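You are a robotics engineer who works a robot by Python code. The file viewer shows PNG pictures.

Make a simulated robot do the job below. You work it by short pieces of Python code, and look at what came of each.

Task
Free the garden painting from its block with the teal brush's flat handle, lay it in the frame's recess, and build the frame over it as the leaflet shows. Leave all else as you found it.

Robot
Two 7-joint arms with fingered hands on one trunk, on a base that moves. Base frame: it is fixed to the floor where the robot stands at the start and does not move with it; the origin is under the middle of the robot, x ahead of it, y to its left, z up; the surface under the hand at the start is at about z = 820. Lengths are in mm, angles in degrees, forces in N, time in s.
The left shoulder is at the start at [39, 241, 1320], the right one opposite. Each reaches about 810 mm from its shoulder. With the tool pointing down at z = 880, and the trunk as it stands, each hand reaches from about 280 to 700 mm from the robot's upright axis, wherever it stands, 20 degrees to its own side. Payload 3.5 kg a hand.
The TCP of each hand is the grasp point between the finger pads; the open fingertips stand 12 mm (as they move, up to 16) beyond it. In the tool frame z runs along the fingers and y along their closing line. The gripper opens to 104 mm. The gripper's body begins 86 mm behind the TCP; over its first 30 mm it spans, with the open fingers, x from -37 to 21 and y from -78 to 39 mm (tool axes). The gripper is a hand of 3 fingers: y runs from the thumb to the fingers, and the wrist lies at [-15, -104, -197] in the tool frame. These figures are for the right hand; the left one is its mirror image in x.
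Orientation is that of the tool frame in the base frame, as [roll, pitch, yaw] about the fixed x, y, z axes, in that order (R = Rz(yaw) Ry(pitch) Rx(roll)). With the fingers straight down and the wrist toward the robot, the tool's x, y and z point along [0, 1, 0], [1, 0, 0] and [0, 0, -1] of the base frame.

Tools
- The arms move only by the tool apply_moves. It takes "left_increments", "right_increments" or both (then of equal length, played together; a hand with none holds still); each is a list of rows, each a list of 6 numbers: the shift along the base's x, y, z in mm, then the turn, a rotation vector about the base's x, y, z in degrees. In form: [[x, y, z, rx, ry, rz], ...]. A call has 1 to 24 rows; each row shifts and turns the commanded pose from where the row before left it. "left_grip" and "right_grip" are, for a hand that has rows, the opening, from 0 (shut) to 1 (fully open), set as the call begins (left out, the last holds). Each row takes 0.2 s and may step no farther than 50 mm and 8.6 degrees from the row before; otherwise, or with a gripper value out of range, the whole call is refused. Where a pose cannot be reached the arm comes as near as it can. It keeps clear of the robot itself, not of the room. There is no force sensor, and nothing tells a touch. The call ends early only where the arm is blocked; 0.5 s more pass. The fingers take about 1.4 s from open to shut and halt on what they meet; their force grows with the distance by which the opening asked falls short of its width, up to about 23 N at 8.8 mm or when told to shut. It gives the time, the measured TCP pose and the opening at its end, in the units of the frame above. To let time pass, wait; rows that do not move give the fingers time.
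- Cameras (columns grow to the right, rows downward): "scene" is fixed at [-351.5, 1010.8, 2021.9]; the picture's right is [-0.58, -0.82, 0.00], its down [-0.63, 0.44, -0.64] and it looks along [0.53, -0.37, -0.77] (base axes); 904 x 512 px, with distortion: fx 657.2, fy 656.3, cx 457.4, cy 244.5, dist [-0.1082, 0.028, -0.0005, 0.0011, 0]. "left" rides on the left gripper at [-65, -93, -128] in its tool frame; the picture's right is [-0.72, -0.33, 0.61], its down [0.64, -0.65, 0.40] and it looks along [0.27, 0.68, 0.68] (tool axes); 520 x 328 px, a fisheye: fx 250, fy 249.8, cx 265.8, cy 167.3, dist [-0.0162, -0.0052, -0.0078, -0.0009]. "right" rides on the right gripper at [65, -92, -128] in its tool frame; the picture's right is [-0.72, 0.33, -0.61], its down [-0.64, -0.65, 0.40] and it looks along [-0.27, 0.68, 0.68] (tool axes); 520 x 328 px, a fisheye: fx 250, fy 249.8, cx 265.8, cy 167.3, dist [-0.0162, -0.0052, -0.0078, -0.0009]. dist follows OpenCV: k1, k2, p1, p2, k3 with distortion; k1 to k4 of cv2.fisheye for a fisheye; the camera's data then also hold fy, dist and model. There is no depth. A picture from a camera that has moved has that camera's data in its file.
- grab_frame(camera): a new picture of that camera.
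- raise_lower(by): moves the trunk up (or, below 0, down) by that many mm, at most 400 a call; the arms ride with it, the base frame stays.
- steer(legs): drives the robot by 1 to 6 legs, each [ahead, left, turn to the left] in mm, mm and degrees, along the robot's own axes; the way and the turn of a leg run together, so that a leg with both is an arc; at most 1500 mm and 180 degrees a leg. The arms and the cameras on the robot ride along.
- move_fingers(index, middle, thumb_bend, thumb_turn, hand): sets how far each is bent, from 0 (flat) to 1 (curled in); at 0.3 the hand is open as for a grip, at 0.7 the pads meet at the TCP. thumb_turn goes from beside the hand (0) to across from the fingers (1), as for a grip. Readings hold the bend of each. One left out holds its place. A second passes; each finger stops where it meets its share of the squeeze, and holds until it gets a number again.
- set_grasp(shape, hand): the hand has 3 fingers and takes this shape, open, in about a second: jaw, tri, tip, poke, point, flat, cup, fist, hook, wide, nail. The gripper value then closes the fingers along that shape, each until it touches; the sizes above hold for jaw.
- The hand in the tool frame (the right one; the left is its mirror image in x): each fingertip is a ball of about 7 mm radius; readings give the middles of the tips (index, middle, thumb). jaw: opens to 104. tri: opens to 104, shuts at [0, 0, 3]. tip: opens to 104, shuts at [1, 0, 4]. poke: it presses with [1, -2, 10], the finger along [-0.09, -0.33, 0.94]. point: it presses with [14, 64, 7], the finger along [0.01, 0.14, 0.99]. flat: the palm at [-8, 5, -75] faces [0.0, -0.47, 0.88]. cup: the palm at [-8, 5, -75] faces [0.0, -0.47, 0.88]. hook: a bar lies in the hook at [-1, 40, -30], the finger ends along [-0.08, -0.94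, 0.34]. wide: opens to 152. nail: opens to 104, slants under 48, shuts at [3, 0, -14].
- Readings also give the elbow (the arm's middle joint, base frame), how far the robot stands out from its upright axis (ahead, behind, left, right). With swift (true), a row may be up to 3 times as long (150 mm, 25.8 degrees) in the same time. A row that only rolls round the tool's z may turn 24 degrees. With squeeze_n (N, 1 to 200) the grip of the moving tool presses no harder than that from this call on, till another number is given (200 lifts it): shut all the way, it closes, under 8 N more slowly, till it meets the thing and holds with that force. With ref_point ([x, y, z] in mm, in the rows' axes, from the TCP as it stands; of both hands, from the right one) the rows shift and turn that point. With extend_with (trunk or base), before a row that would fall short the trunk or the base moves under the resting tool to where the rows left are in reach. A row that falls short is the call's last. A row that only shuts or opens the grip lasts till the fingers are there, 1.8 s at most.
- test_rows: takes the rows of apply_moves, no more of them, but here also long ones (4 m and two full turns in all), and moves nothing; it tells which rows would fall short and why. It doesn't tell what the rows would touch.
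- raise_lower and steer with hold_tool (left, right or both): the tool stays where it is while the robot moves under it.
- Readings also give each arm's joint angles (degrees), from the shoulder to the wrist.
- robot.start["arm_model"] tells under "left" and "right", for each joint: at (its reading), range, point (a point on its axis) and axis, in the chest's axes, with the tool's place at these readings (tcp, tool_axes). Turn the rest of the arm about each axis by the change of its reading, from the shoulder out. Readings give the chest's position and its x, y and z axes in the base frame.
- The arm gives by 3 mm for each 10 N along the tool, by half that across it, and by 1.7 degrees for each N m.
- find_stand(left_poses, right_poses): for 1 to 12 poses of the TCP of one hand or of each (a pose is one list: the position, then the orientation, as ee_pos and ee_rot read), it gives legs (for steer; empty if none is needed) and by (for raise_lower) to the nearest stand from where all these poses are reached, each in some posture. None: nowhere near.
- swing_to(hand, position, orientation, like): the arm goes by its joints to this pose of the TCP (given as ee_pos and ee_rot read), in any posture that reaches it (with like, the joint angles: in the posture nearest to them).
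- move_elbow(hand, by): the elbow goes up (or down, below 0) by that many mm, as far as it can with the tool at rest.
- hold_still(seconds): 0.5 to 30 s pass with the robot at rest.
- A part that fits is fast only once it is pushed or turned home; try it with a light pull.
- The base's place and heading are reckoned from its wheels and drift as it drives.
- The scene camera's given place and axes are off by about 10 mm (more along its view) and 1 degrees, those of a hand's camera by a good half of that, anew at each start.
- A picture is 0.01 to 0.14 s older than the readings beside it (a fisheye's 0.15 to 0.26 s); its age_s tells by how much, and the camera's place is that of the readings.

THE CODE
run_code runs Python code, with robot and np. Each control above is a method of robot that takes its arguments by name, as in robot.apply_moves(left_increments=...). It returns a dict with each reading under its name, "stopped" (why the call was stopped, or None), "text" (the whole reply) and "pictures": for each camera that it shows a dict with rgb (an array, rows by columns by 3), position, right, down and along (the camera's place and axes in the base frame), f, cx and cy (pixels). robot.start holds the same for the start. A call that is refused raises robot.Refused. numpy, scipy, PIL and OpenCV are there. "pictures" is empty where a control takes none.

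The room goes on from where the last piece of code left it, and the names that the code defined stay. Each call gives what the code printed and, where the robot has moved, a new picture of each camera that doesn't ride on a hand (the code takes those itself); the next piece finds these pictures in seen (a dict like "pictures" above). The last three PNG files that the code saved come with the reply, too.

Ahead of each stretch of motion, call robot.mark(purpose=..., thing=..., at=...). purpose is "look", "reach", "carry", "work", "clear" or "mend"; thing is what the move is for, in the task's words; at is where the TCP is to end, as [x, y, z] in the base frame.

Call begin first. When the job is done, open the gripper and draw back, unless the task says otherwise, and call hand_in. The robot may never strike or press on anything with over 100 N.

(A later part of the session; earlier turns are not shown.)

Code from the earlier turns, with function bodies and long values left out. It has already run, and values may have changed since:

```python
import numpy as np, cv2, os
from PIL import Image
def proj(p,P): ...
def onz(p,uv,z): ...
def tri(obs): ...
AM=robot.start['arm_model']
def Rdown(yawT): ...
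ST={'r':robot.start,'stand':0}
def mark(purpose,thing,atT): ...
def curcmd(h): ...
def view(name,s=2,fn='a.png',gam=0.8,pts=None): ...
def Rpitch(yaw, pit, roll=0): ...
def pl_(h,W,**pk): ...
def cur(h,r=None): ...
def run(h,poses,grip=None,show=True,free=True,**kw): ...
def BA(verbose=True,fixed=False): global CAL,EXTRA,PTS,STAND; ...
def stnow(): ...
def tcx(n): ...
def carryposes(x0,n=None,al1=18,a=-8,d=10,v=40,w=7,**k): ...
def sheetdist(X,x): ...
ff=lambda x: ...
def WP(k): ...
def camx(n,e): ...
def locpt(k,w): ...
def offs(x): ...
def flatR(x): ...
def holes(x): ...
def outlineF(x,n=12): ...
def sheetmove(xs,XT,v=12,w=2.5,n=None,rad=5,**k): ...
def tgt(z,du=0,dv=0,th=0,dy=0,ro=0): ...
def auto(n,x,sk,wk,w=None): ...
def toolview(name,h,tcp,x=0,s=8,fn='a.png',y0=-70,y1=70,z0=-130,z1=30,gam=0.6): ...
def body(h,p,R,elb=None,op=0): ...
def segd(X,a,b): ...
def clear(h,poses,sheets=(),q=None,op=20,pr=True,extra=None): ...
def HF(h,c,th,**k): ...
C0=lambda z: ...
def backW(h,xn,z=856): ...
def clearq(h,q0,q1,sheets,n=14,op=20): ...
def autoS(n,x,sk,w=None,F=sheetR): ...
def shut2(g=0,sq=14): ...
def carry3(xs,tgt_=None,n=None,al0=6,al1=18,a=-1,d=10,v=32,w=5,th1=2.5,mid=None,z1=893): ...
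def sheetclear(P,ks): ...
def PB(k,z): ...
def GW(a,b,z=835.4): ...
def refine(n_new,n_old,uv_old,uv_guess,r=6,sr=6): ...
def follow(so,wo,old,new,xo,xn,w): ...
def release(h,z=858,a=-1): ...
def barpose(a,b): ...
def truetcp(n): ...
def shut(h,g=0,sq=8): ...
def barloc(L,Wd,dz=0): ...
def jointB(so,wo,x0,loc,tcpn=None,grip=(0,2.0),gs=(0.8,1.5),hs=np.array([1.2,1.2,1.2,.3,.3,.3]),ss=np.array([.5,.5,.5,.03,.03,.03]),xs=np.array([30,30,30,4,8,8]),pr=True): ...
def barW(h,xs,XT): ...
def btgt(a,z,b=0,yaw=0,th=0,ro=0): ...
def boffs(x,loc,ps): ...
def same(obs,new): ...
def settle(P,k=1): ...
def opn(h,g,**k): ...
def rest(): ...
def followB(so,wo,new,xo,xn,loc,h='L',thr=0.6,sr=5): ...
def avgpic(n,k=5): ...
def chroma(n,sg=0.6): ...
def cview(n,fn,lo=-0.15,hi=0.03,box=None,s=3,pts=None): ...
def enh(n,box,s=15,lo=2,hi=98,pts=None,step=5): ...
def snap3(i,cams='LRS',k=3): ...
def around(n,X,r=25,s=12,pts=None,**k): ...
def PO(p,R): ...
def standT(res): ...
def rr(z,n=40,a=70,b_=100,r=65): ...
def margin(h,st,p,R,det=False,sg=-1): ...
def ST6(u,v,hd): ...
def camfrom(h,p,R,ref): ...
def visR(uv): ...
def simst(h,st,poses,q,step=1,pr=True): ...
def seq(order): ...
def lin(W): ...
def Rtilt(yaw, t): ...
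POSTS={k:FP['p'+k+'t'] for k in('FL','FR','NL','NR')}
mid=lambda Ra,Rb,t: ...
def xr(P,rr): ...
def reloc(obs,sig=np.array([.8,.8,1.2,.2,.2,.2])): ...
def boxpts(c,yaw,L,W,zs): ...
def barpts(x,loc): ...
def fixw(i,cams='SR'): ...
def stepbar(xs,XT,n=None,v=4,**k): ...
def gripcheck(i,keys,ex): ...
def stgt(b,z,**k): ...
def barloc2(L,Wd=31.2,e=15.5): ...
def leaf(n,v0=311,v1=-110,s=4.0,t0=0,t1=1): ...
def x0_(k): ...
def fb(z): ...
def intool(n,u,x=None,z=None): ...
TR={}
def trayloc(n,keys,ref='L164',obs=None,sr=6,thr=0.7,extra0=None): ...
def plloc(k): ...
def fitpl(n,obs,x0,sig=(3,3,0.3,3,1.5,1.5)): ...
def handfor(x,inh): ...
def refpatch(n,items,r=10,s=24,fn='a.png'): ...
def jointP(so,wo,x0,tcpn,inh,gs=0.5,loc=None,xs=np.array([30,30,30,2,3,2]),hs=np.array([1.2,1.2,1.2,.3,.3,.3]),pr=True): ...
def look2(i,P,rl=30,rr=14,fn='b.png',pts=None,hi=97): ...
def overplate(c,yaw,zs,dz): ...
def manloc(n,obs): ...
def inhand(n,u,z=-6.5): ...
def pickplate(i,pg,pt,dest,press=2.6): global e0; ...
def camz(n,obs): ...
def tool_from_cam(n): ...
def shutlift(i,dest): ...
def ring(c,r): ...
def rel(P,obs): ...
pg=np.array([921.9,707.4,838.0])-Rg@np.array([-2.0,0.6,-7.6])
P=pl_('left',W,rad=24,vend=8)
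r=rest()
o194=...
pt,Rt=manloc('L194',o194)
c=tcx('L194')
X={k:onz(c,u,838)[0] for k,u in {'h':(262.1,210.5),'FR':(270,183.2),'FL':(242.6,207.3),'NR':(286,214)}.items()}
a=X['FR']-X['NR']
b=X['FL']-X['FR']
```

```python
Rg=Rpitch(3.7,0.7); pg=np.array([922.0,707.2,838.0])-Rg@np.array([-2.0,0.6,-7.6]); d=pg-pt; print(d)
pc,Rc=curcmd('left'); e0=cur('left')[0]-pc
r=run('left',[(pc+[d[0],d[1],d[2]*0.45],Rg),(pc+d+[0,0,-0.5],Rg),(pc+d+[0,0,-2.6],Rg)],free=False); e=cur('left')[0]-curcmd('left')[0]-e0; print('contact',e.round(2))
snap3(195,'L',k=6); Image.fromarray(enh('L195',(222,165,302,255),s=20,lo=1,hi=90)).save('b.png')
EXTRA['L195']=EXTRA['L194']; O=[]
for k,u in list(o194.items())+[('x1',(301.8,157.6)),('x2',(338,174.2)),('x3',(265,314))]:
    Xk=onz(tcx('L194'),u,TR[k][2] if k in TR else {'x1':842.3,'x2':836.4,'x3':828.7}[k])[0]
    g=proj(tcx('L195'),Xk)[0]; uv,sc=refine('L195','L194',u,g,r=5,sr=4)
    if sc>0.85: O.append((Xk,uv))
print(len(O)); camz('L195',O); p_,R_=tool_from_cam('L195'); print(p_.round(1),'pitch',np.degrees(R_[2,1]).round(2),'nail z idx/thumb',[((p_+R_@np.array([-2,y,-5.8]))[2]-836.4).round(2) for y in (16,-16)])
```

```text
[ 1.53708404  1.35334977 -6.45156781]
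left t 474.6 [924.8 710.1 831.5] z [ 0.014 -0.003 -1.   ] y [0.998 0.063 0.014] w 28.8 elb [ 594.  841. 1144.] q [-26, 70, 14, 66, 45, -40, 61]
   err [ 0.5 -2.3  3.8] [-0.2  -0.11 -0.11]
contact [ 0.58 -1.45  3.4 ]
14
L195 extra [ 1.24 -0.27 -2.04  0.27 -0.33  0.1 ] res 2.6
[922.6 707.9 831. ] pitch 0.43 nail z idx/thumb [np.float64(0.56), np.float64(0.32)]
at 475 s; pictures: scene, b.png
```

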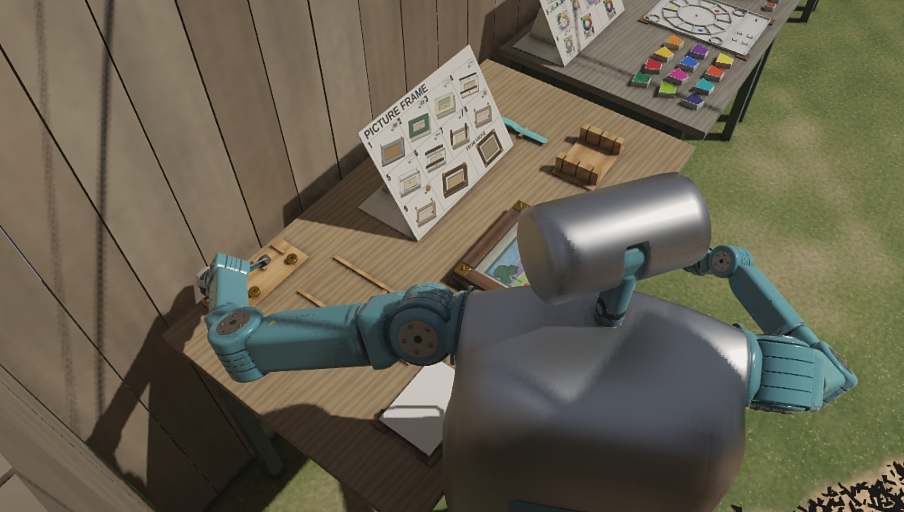

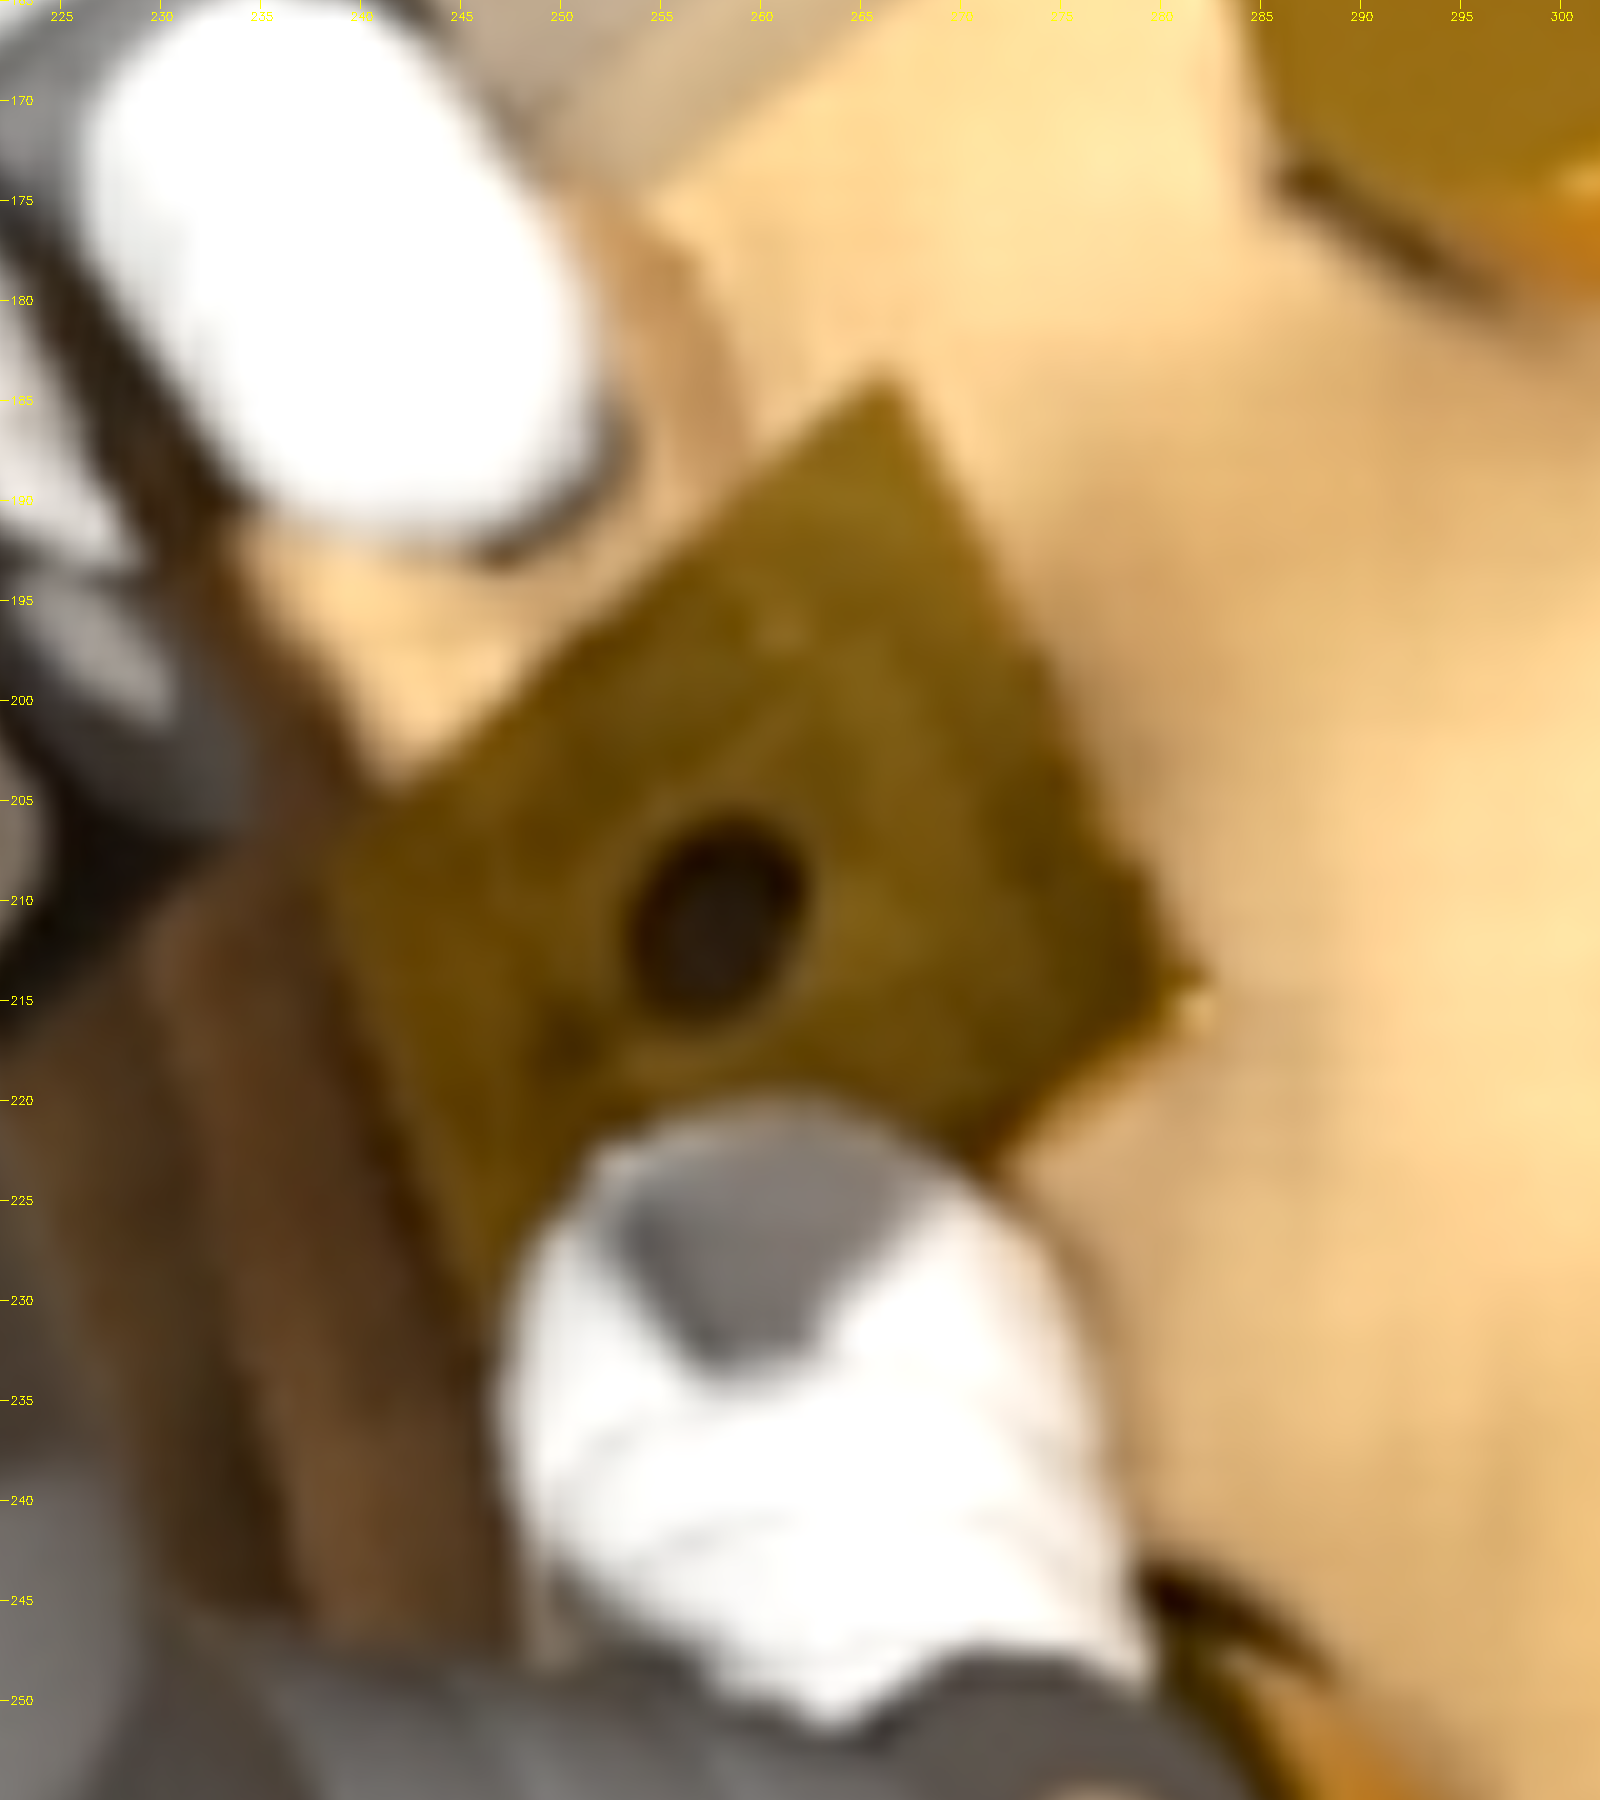

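```python
pc,Rc=curcmd('left'); ex=Rc[:,0]*[1,1,0]; PG3=(pc.copy(),Rc.copy())
mark('mend','nut in the way of the last corner plate',tuple(pc+ex*16))
r=run('left',[(pc+ex*s+[0,0,1.2],Rc) for s in (2,6,11,15,16.5)],free=False); r=rest(); print((cur('left')[0]-curcmd('left')[0]-e0).round(2))
snap3(196,'LS',k=6); Image.fromarray(np.hstack([enh(n,(225,165,325,305),s=9.5,lo=1,hi=95) for n in ('L195','L196')])).save('b.png')
```

```text
left t 476.1 [923.  727.5 831.8] z [ 0.011 -0.003 -1.   ] y [0.998 0.065 0.011] w 28.7 elb [ 588.  848. 1145.] q [-31, 69, 19, 67, 47, -39, 59]
   err [-0.3 -1.3  3. ] [-0.2   0.07  0.  ]
[-0.37 -0.44  2.23]
at 477 s; pictures: scene, b.png
```

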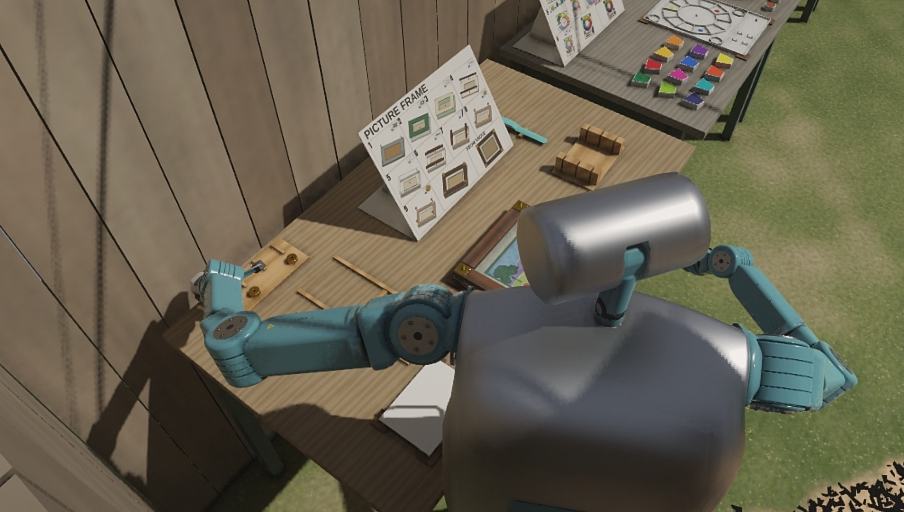

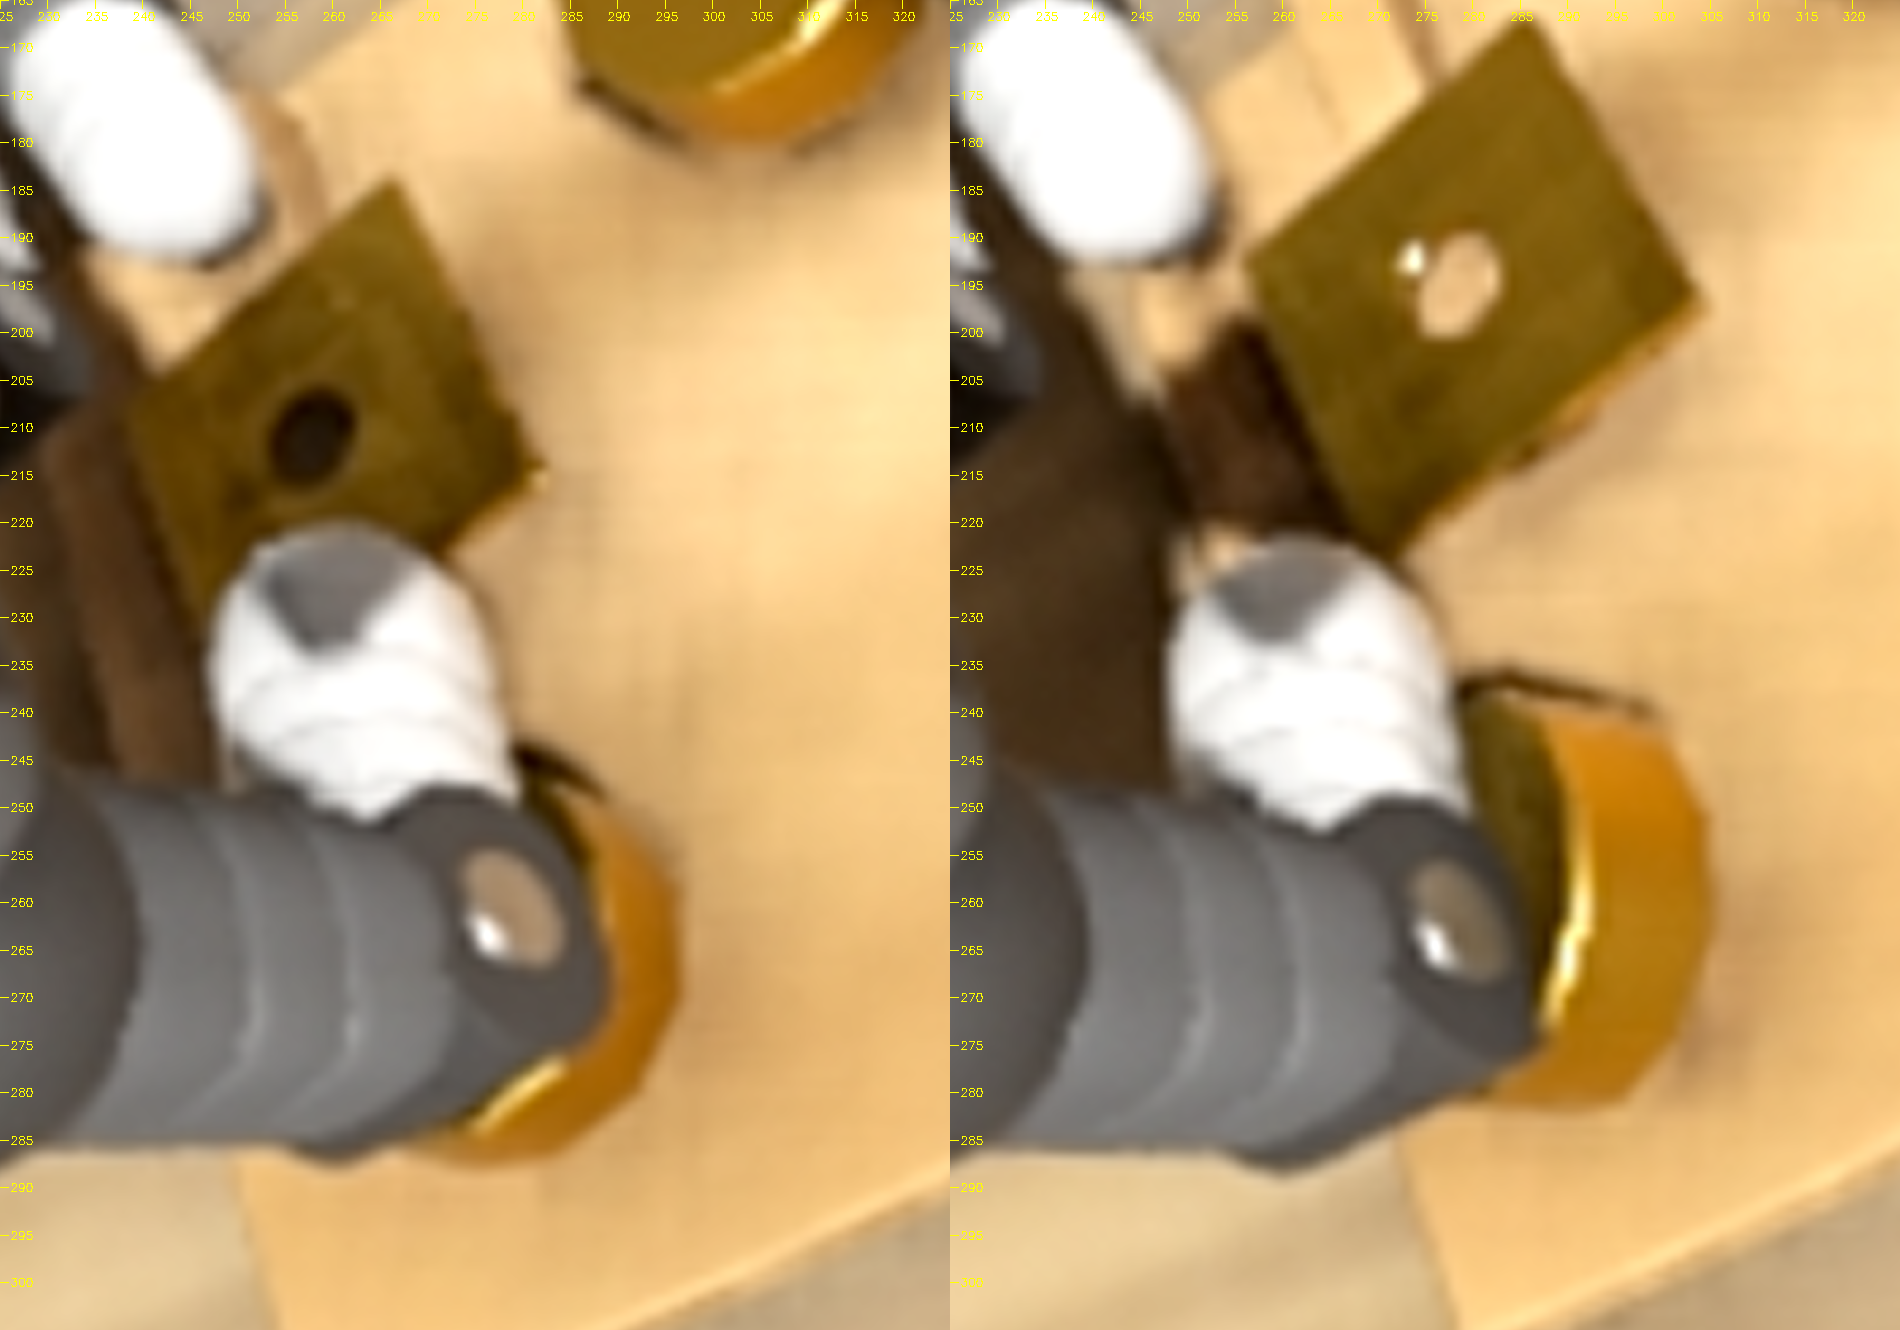

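```python
pc,Rc=curcmd('left'); p3,R3=PG3
mark('reach','corner plate',tuple(pg))
r=run('left',[(pc+[0,0,4],Rc),(pc+[0,0,9.5],Rc),((pc+p3)/2+[0,0,10.5],Rc),(p3+[0,-0.5,10],Rc)],free=False); r=rest()
snap3(197,'LS',k=6); Image.fromarray(np.hstack([enh(n,(225,165,325,315),s=9.5,lo=1,hi=95) for n in ('L194','L197')])).save('b.png')
def follow194(n,ref='L194'):
    EXTRA[n]=EXTRA[ref]; O=[]
    for k,u in list(o194.items())+[('x1',(301.8,157.6)),('x2',(338,174.2)),('x3',(265,314))]:
        Xk=onz(tcx('L194'),u,TR[k][2] if k in TR else {'x1':842.3,'x2':836.4,'x3':828.7}[k])[0]
        g=proj(tcx(n),Xk)[0]
        if not(6<g[0]<513 and 6<g[1]<322): continue
        uv,sc=refine(n,'L194',u,g,r=5,sr=4)
        if sc>0.85: O.append((Xk,uv))
    print(len(O)); camz(n,O); p_,R_=tool_from_cam(n); print(p_.round(1),'pitch',np.degrees(R_[2,1]).round(2),'nail z idx/thumb',[((p_+R_@np.array([-2,y,-5.8]))[2]-836.4).round(2) for y in (16,-16)]); return p_,R_
pt,Rt=follow194('L197')
```

```text
left t 478.5 [923.8 711.8 837.9] z [ 0.014  0.    -1.   ] y [0.998 0.063 0.014] w 28.2 elb [ 589.  842. 1145.] q [-29, 70, 17, 68, 45, -41, 61]
   err [-0.6 -0.   0.2] [-0.02 -0.1  -0.11]
14
L197 extra [ 1.69 -0.85 -1.32  0.31 -0.51  0.08] res 1.47
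[921.9 709.6 837. ] pitch 0.29 nail z idx/thumb [np.float64(6.49), np.float64(6.33)]
at 479 s; pictures: scene, b.png
```

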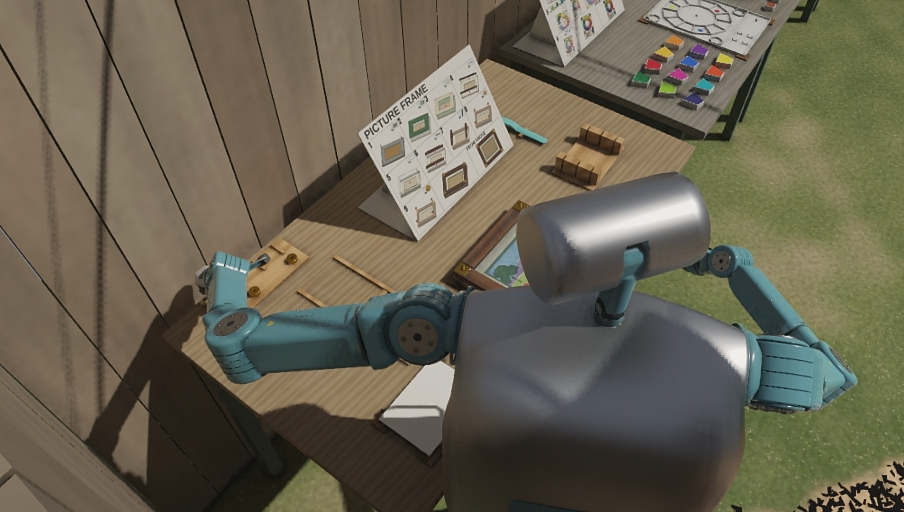

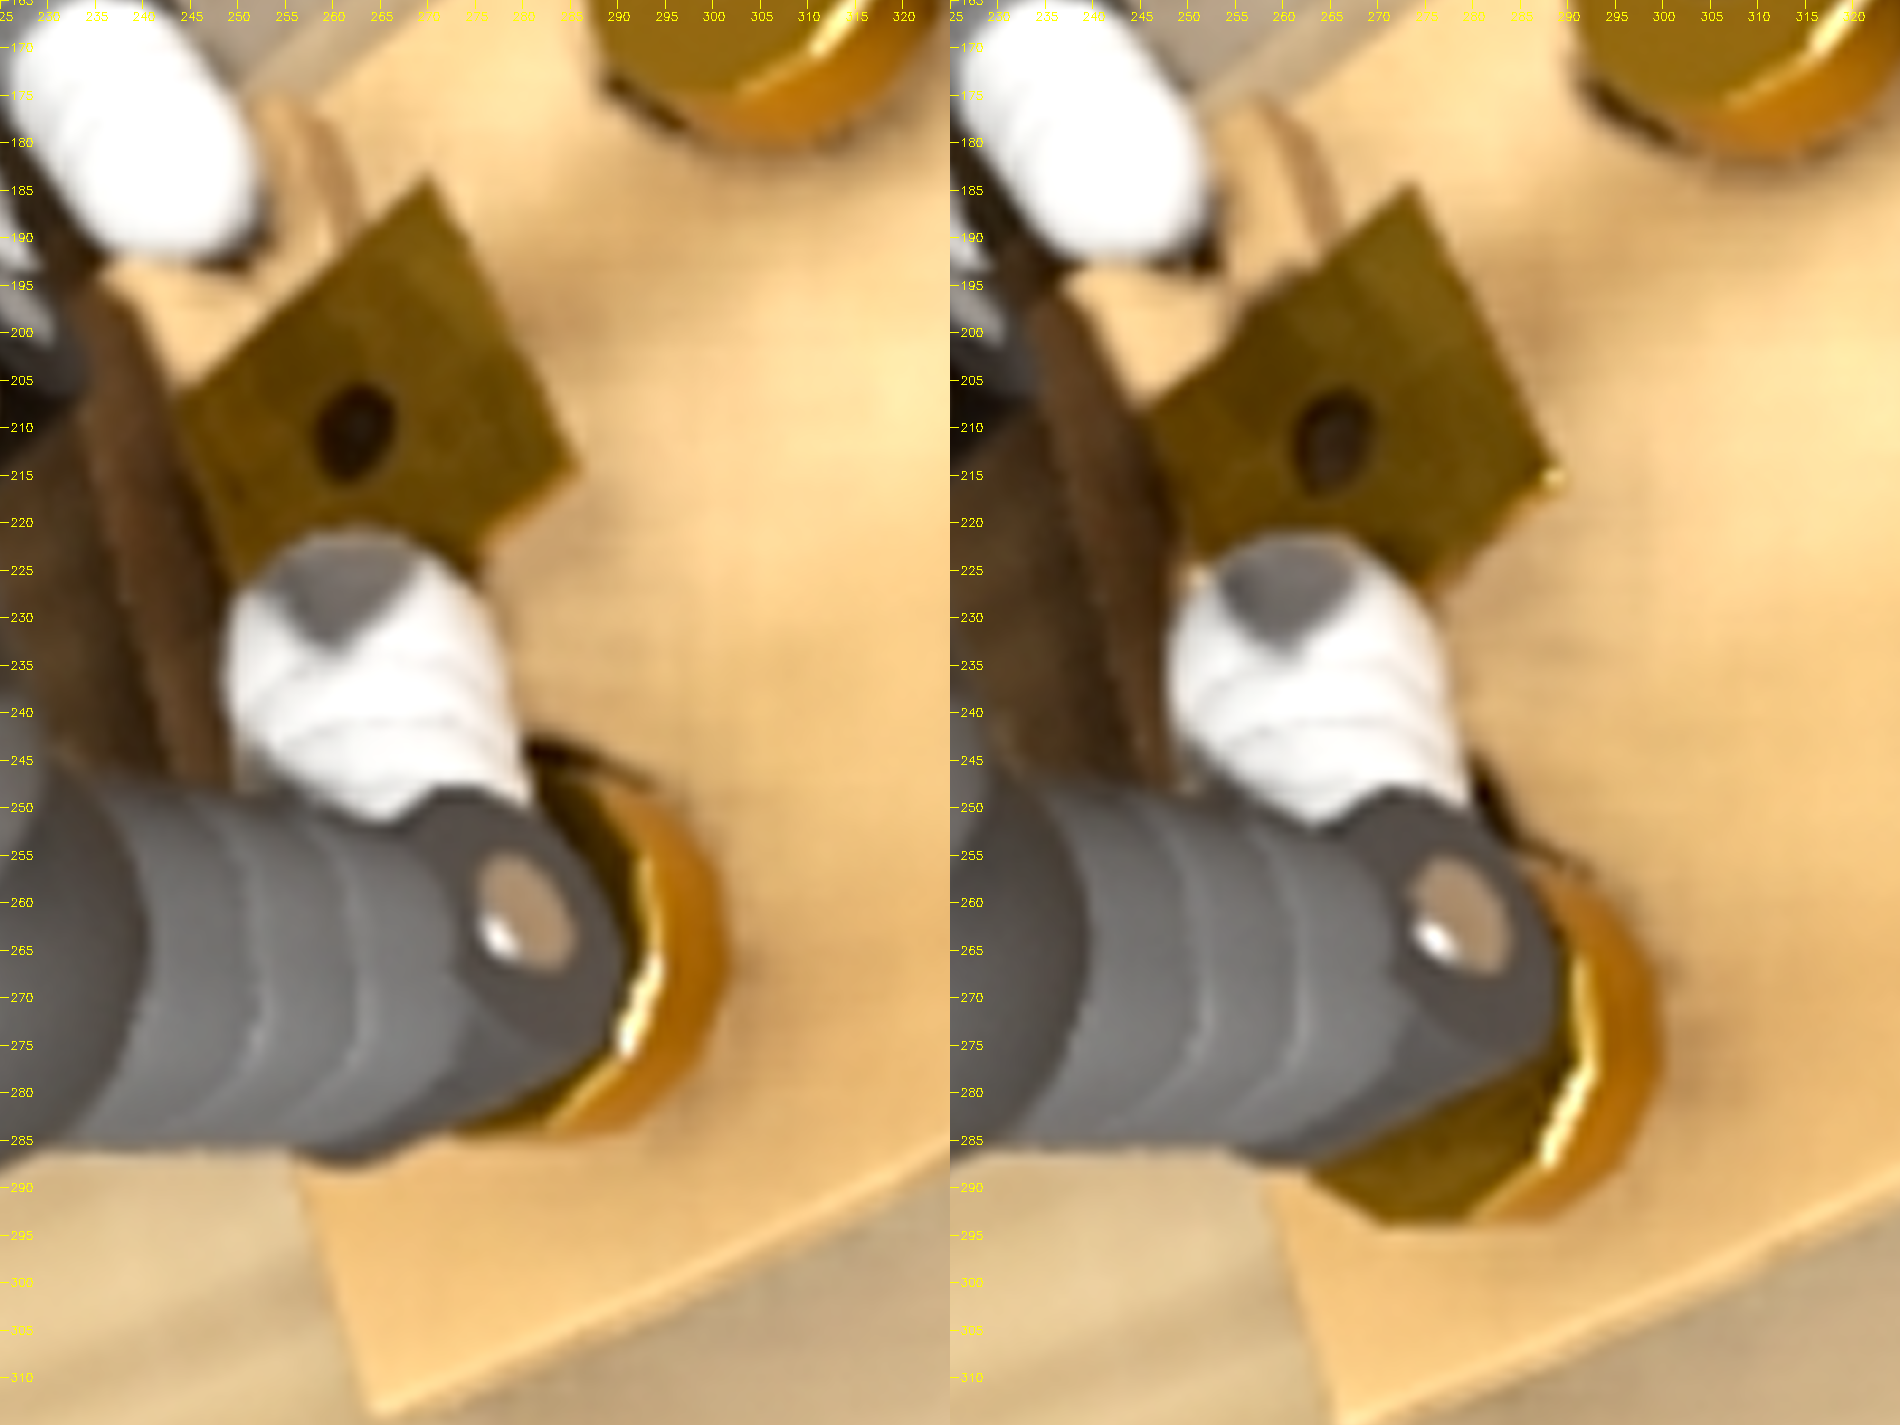

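```python
a=np.mean([onz(tcx('L194'),u,842)[0] for u in [(294,267),(291,276)]],0); b=np.mean([onz(tcx('L197'),u,842)[0] for u in [(292,277.5),(288.3,287)]],0); print(a,b,b-a); TR['N2']=TR['N2']+(b-a)
Rg=Rpitch(6.5,0.9); pg=np.array([922.0,707.2,838.0])-Rg@np.array([1.0,0.6,-7.6]); d=pg-pt; print(d)
pc,Rc=curcmd('left'); e0=cur('left')[0]-pc
r=run('left',[(pc+[d[0],d[1],d[2]*0.3],Rg),(pc+[d[0],d[1],d[2]*0.7],Rg),(pc+d+[0,0,-0.7],Rg),(pc+d+[0,0,-2.6],Rg)],free=False); e=cur('left')[0]-curcmd('left')[0]-e0; print('contact',e.round(2))
snap3(198,'L',k=6); Image.fromarray(enh('L198',(222,165,312,295),s=14,lo=1,hi=90)).save('b.png'); follow194('L198','L197')
```

```text
[873.04456963 700.52923734 842.        ] [869.81777737 705.61910276 842.        ] [-3.22679226  5.08986542  0.        ]
[-0.26742587 -3.41893333 -6.60467622]
left t 480.3 [923.8 707.6 829.6] z [ 0.013  0.    -1.   ] y [0.993 0.115 0.013] w 28.1 elb [ 591.  835. 1138.] q [-24, 69, 13, 67, 43, -43, 65]
   err [-0.3 -0.7  1.2] [-0.08  0.17  0.1 ]
contact [ 0.25 -0.72  0.86]
11
L198 extra [ 1.57 -0.44 -2.27  0.34 -0.36  0.06] res 0.51
[921.3 705.5 829.1] pitch 0.31 nail z idx/thumb [np.float64(-1.41), np.float64(-1.58)]
at 480 s; pictures: scene, b.png
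```

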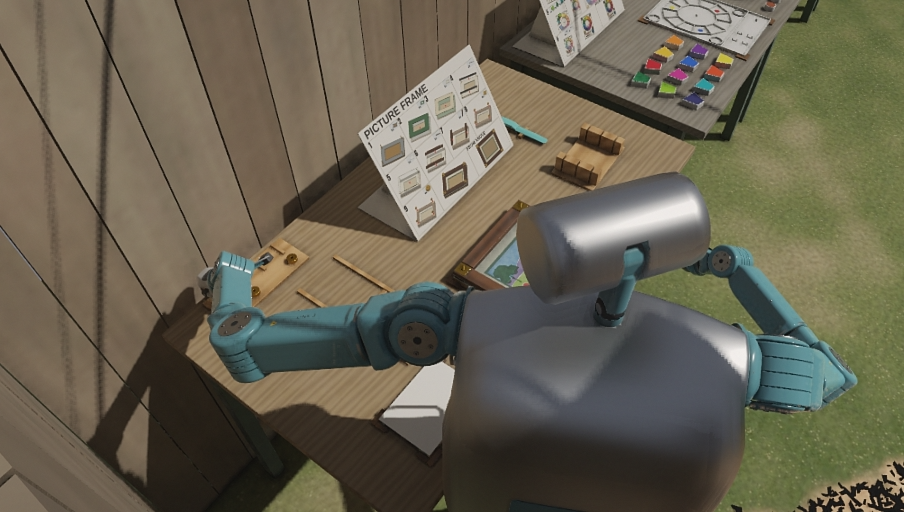

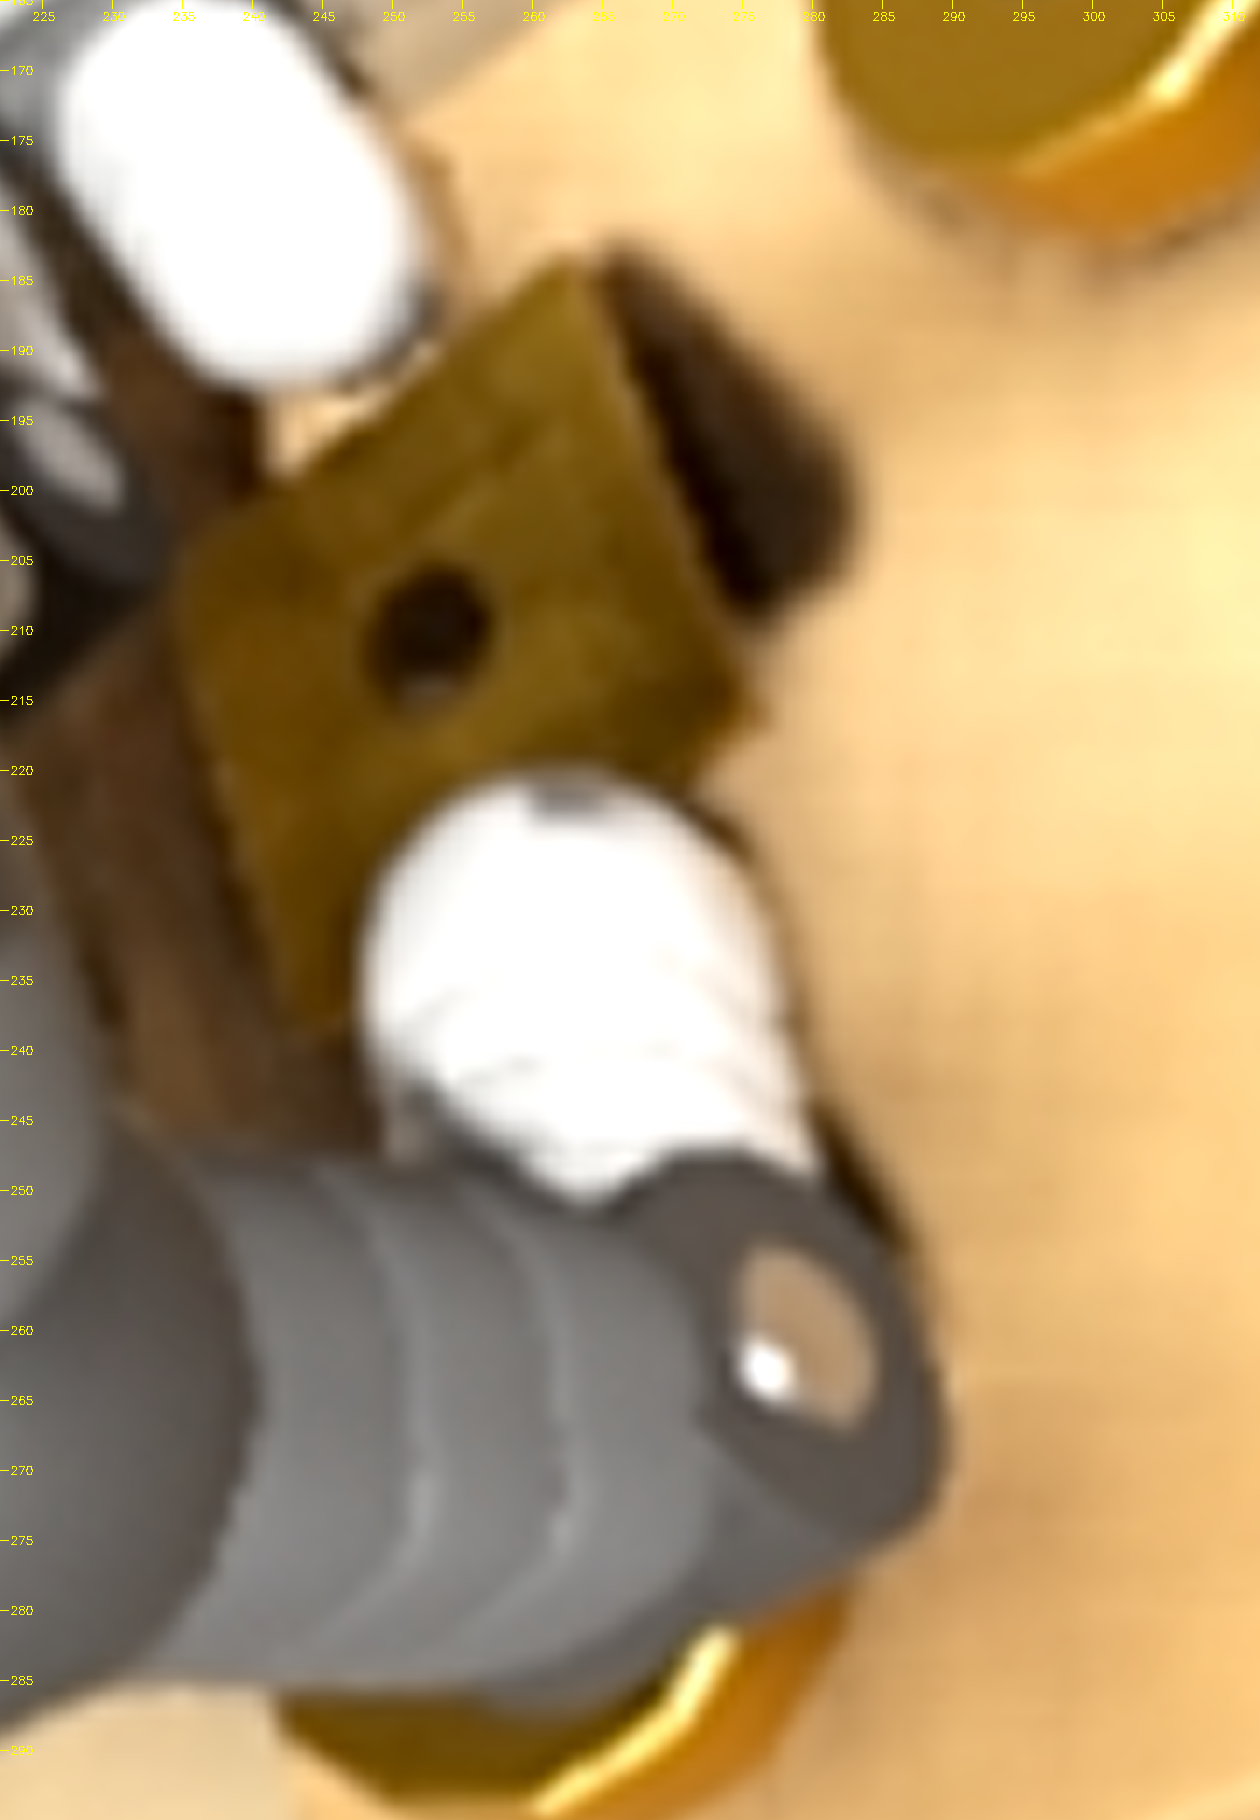

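```python
shutlift(199,POSTS['NL']+[0,0,-21])
```

```text
left t 481.6 [923.  708.  828.6] z [ 0.013  0.    -1.   ] y [0.993 0.114 0.013] w 22.9 elb [ 593.  837. 1140.] q [-24, 69, 13, 67, 42, -43, 65]
  tips [[-3.4, 18.9, -13.9], [9.3, -3.0, -51.7], [-1.9, -20.4, -15.6]]
22.9
left t 483.3 [923.7 709.  846.3] z [ 0.013 -0.001 -1.   ] y [0.993 0.113 0.013] w 22.2 elb [ 594.  841. 1156.] q [-30, 71, 18, 70, 44, -44, 66]
   err [-0.4  0.7 -1.2] [-0.13  0.17  0.01]
[[-2.4, 18.4, -13.1], [9.1, -2.0, -55.7], [-1.9, -20.4, -15.6]] 22.2
at 484 s; pictures: scene, b.png
```

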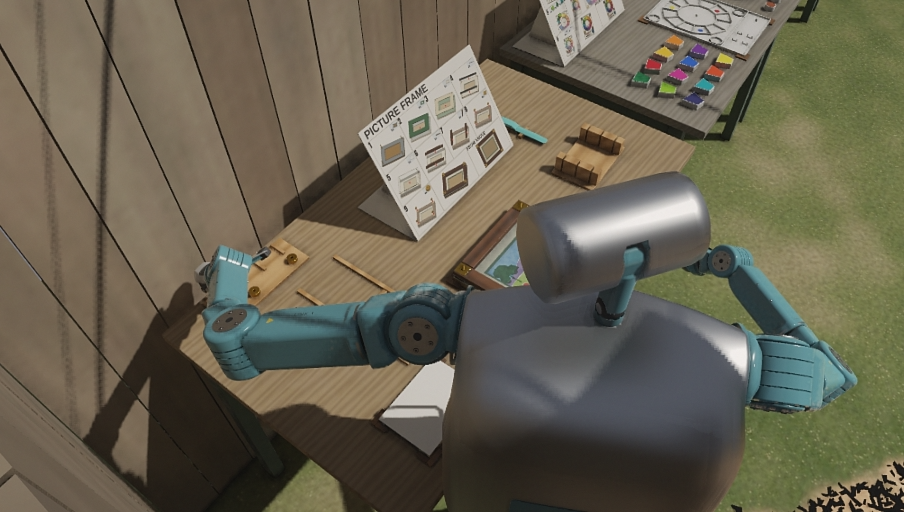

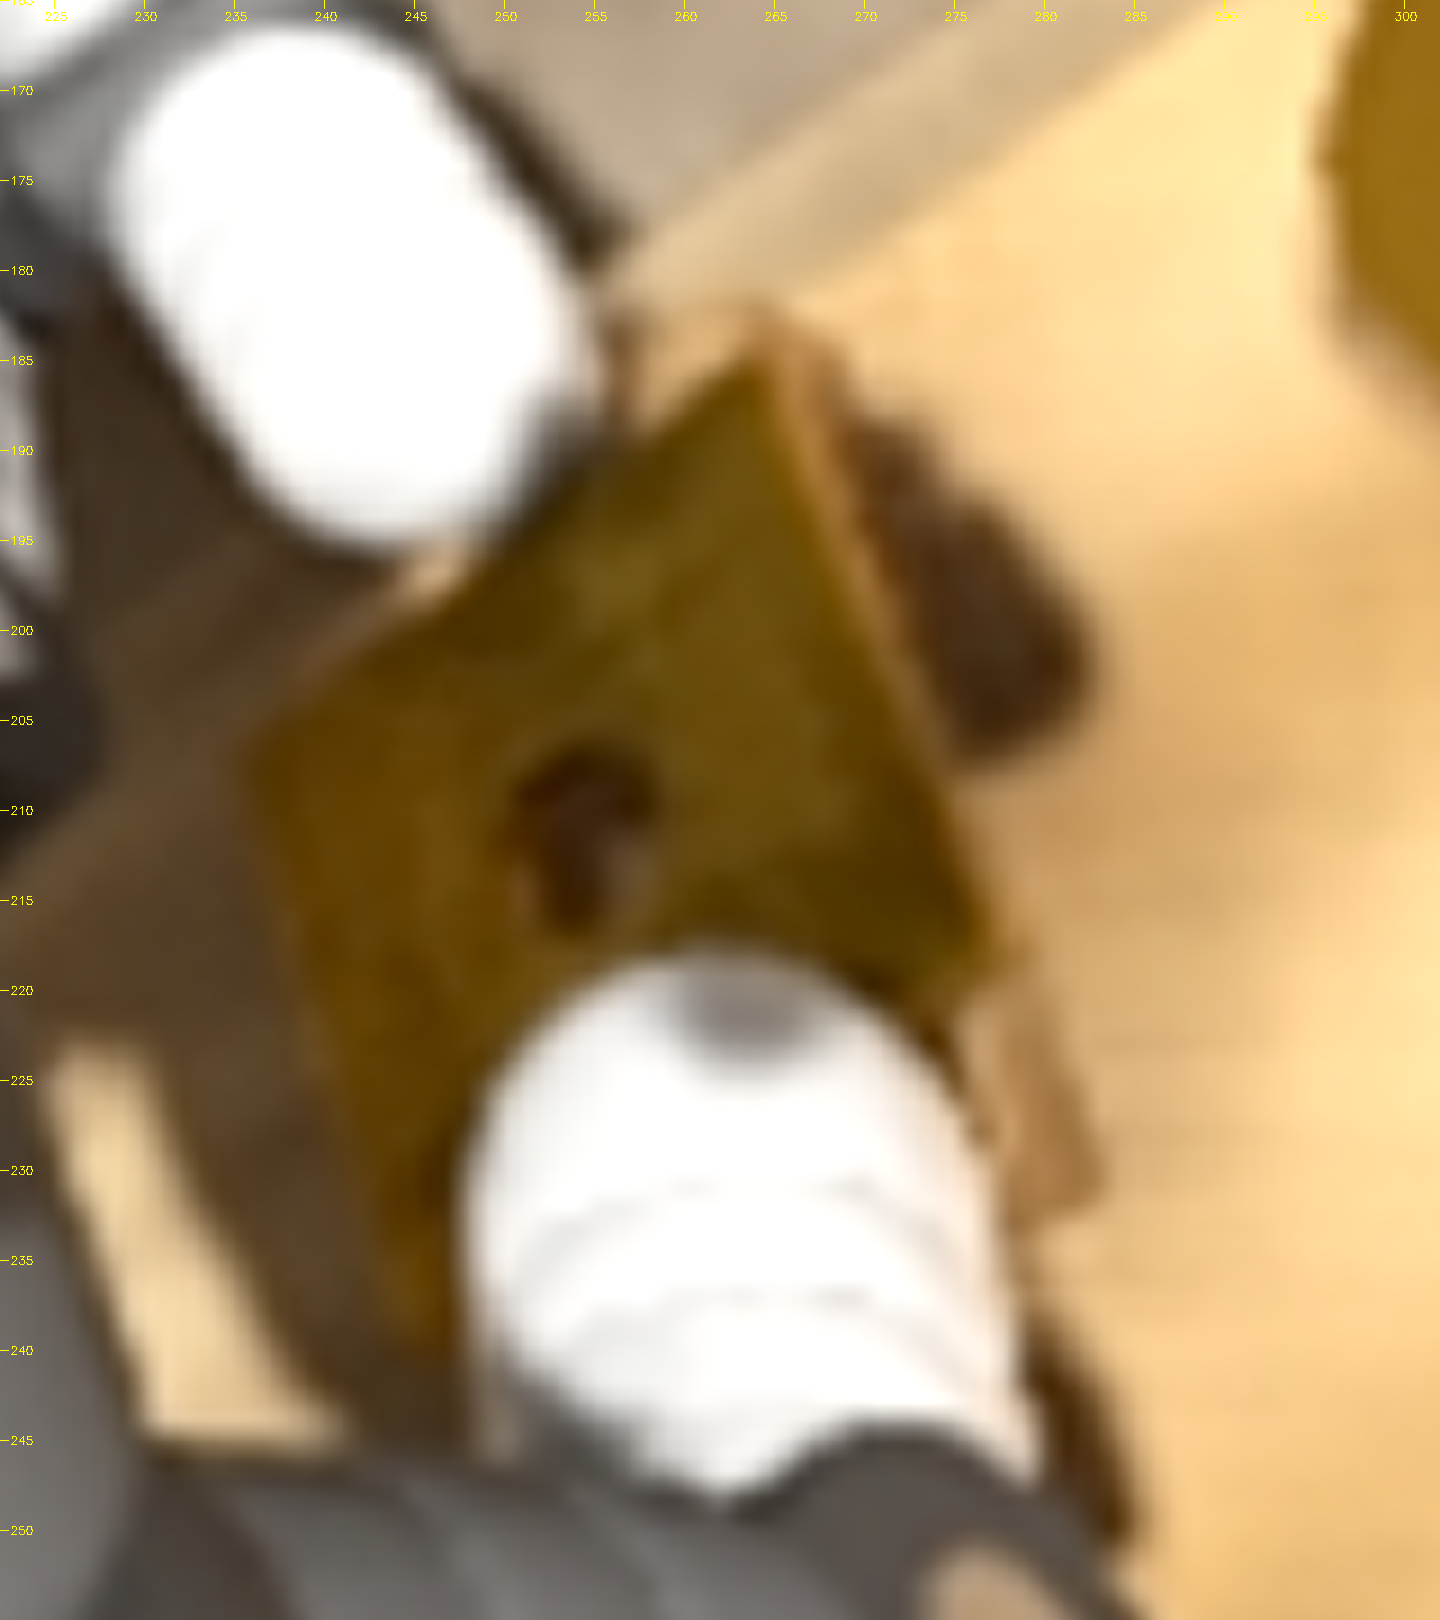

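```python
INH4=(np.array([1.3,0.1,-7.3]),Rpitch(2.5,0.8).T)
xt=np.r_[POSTS['NL'][:2],872.7+1.6+4.0,0,-90.12,0]; ph,Rh=handfor(xt,INH4); ph=ph+[0.2,0.3,0]; print(ph,Rh.round(3))
pc,Rc=curcmd('left'); q=ST['r']['left_joint angles']
W=[(pc+[-8,-5,28],Rc),((790,550,892),Rdown(-5)),((620,400,900),Rdown(-50)),((470,345,902),Rdown(-82)),(ph+[0,0,26],Rh),(ph,Rh)]
P=pl_('left',W,v=34,w=6.5,rad=30,vend=7); print(len(P)); qq,m=simst('left',stnow(),P,q,step=2); print(m)
print(np.array(AM['left']['range']).tolist())
for y in (-87,-177,3): print(y,margin('left',stnow(),ph,Rdown(y),det=True))
```

```text
[342.65766921 338.76239351 870.99931536] [[ 0.999  0.042  0.001]
 [ 0.042 -0.999 -0.014]
 [ 0.     0.014 -1.   ]]
27
   [919. 705. 863.] [-36, 71, 26, 74, 44, -47, 66] sw 91 td 365 e 0.0 elb [ 594.  852. 1162.] wr [ 811.  708. 1059.]
   [879. 659. 880.] [-41, 70, 31, 89, 39, -56, 72] sw 88 td 364 e 0.1 elb [ 588.  860. 1163.] wr [ 772.  668. 1076.]
   [836. 607. 886.] [-39, 72, 27, 99, 36, -62, 80] sw 89 td 367 e 0.1 elb [ 595.  852. 1168.] wr [ 731.  623. 1083.]
   [793. 555. 891.] [-34, 80, 16, 107, 35, -65, 90] sw 95 td 362 e 0.0 elb [ 615.  828. 1190.] wr [ 690.  578. 1089.]
   [746. 511. 894.] [-31, 93, 4, 114, 34, -58, 100] sw 109 td 342 e 0.1 elb [ 635.  793. 1238.] wr [ 650.  556. 1091.]
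   [697. 468. 896.] [-44, 106, 10, 119, 30, -52, 108] sw 120 td 316 e 0.0 elb [ 646.  742. 1277.] wr [ 614.  533. 1094.]
   [648. 425. 899.] [-52, 114, 17, 122, 26, -49, 110] sw 125 td 289 e 0.0 elb [ 648.  696. 1291.] wr [ 581.  507. 1096.]
   [595. 391. 900.] [-56, 122, 21, 125, 23, -47, 110] sw 127 td 264 e 0.0 elb [ 645.  656. 1297.] wr [ 548.  485. 1098.]
   [535. 369. 901.] [-60, 129, 25, 128, 20, -46, 109] sw 129 td 234 e 0.0 elb [ 637.  618. 1300.] wr [ 510.  471. 1098.]
   [475. 348. 902.] [-63, 137, 29, 129, 18, -43, 108] sw 130 td 210 e 0.0 elb [ 623.  577. 1302.] wr [ 474.  454. 1099.]
   [408. 342. 900.] [-65, 146, 33, 132, 17, -48, 114] sw 132 td 172 e 9.7 elb [ 599.  533. 1305.] wr [ 425.  450. 1102.]
   [354. 339. 897.] [-65, 146, 36, 135, 18, -46, 112] sw 129 td 157 e 39.1 elb [ 598.  532. 1306.] wr [ 410.  453. 1115.]
   [343. 339. 881.] [-65, 146, 34, 134, 15, -43, 114] sw 130 td 161 e 55.0 elb [ 599.  532. 1306.] wr [ 415.  454. 1110.]
   [343. 339. 871.] [-65, 146, 33, 133, 14, -41, 116] sw 131 td 165 e 61.5 elb [ 599.  533. 1305.] wr [ 420.  455. 1105.]
[  1.  41.  74. 157.  -9. -61.]
[[-66.0, 170.0], [-23.0, 147.0], [-147.0, 147.0], [2.0, 144.0], [-164.0, 164.0], [-115.0, 115.0], [-172.0, 172.0]]
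-87 (np.float64(15.148094594436145), array([ 12.88281194,  21.10470478, -40.3117374 , 128.85190541,   6.43332971, -85.34897656,  25.74952758]), array([456.69204012, 679.42606221, 959.05014052]))
-177 (np.float64(43.138120654685906), array([ 60.54368855,  37.44306779, -76.7843342 , 100.86187935,  92.84909966, -64.9225473 , -59.82129131]), array([ 587.31184002,  569.77728123, 1099.99435776]))
3 (np.float64(3.0961161048844588), array([  80.54024408,    7.91340667, -109.0673798 ,  104.4721978 ,   62.56304708, -110.4746861 ,  168.9038839 ]), array([ 488.4291479 ,  437.59457614, 1154.23122072]))
at 484 s; pictures: none, as the robot has not moved
```

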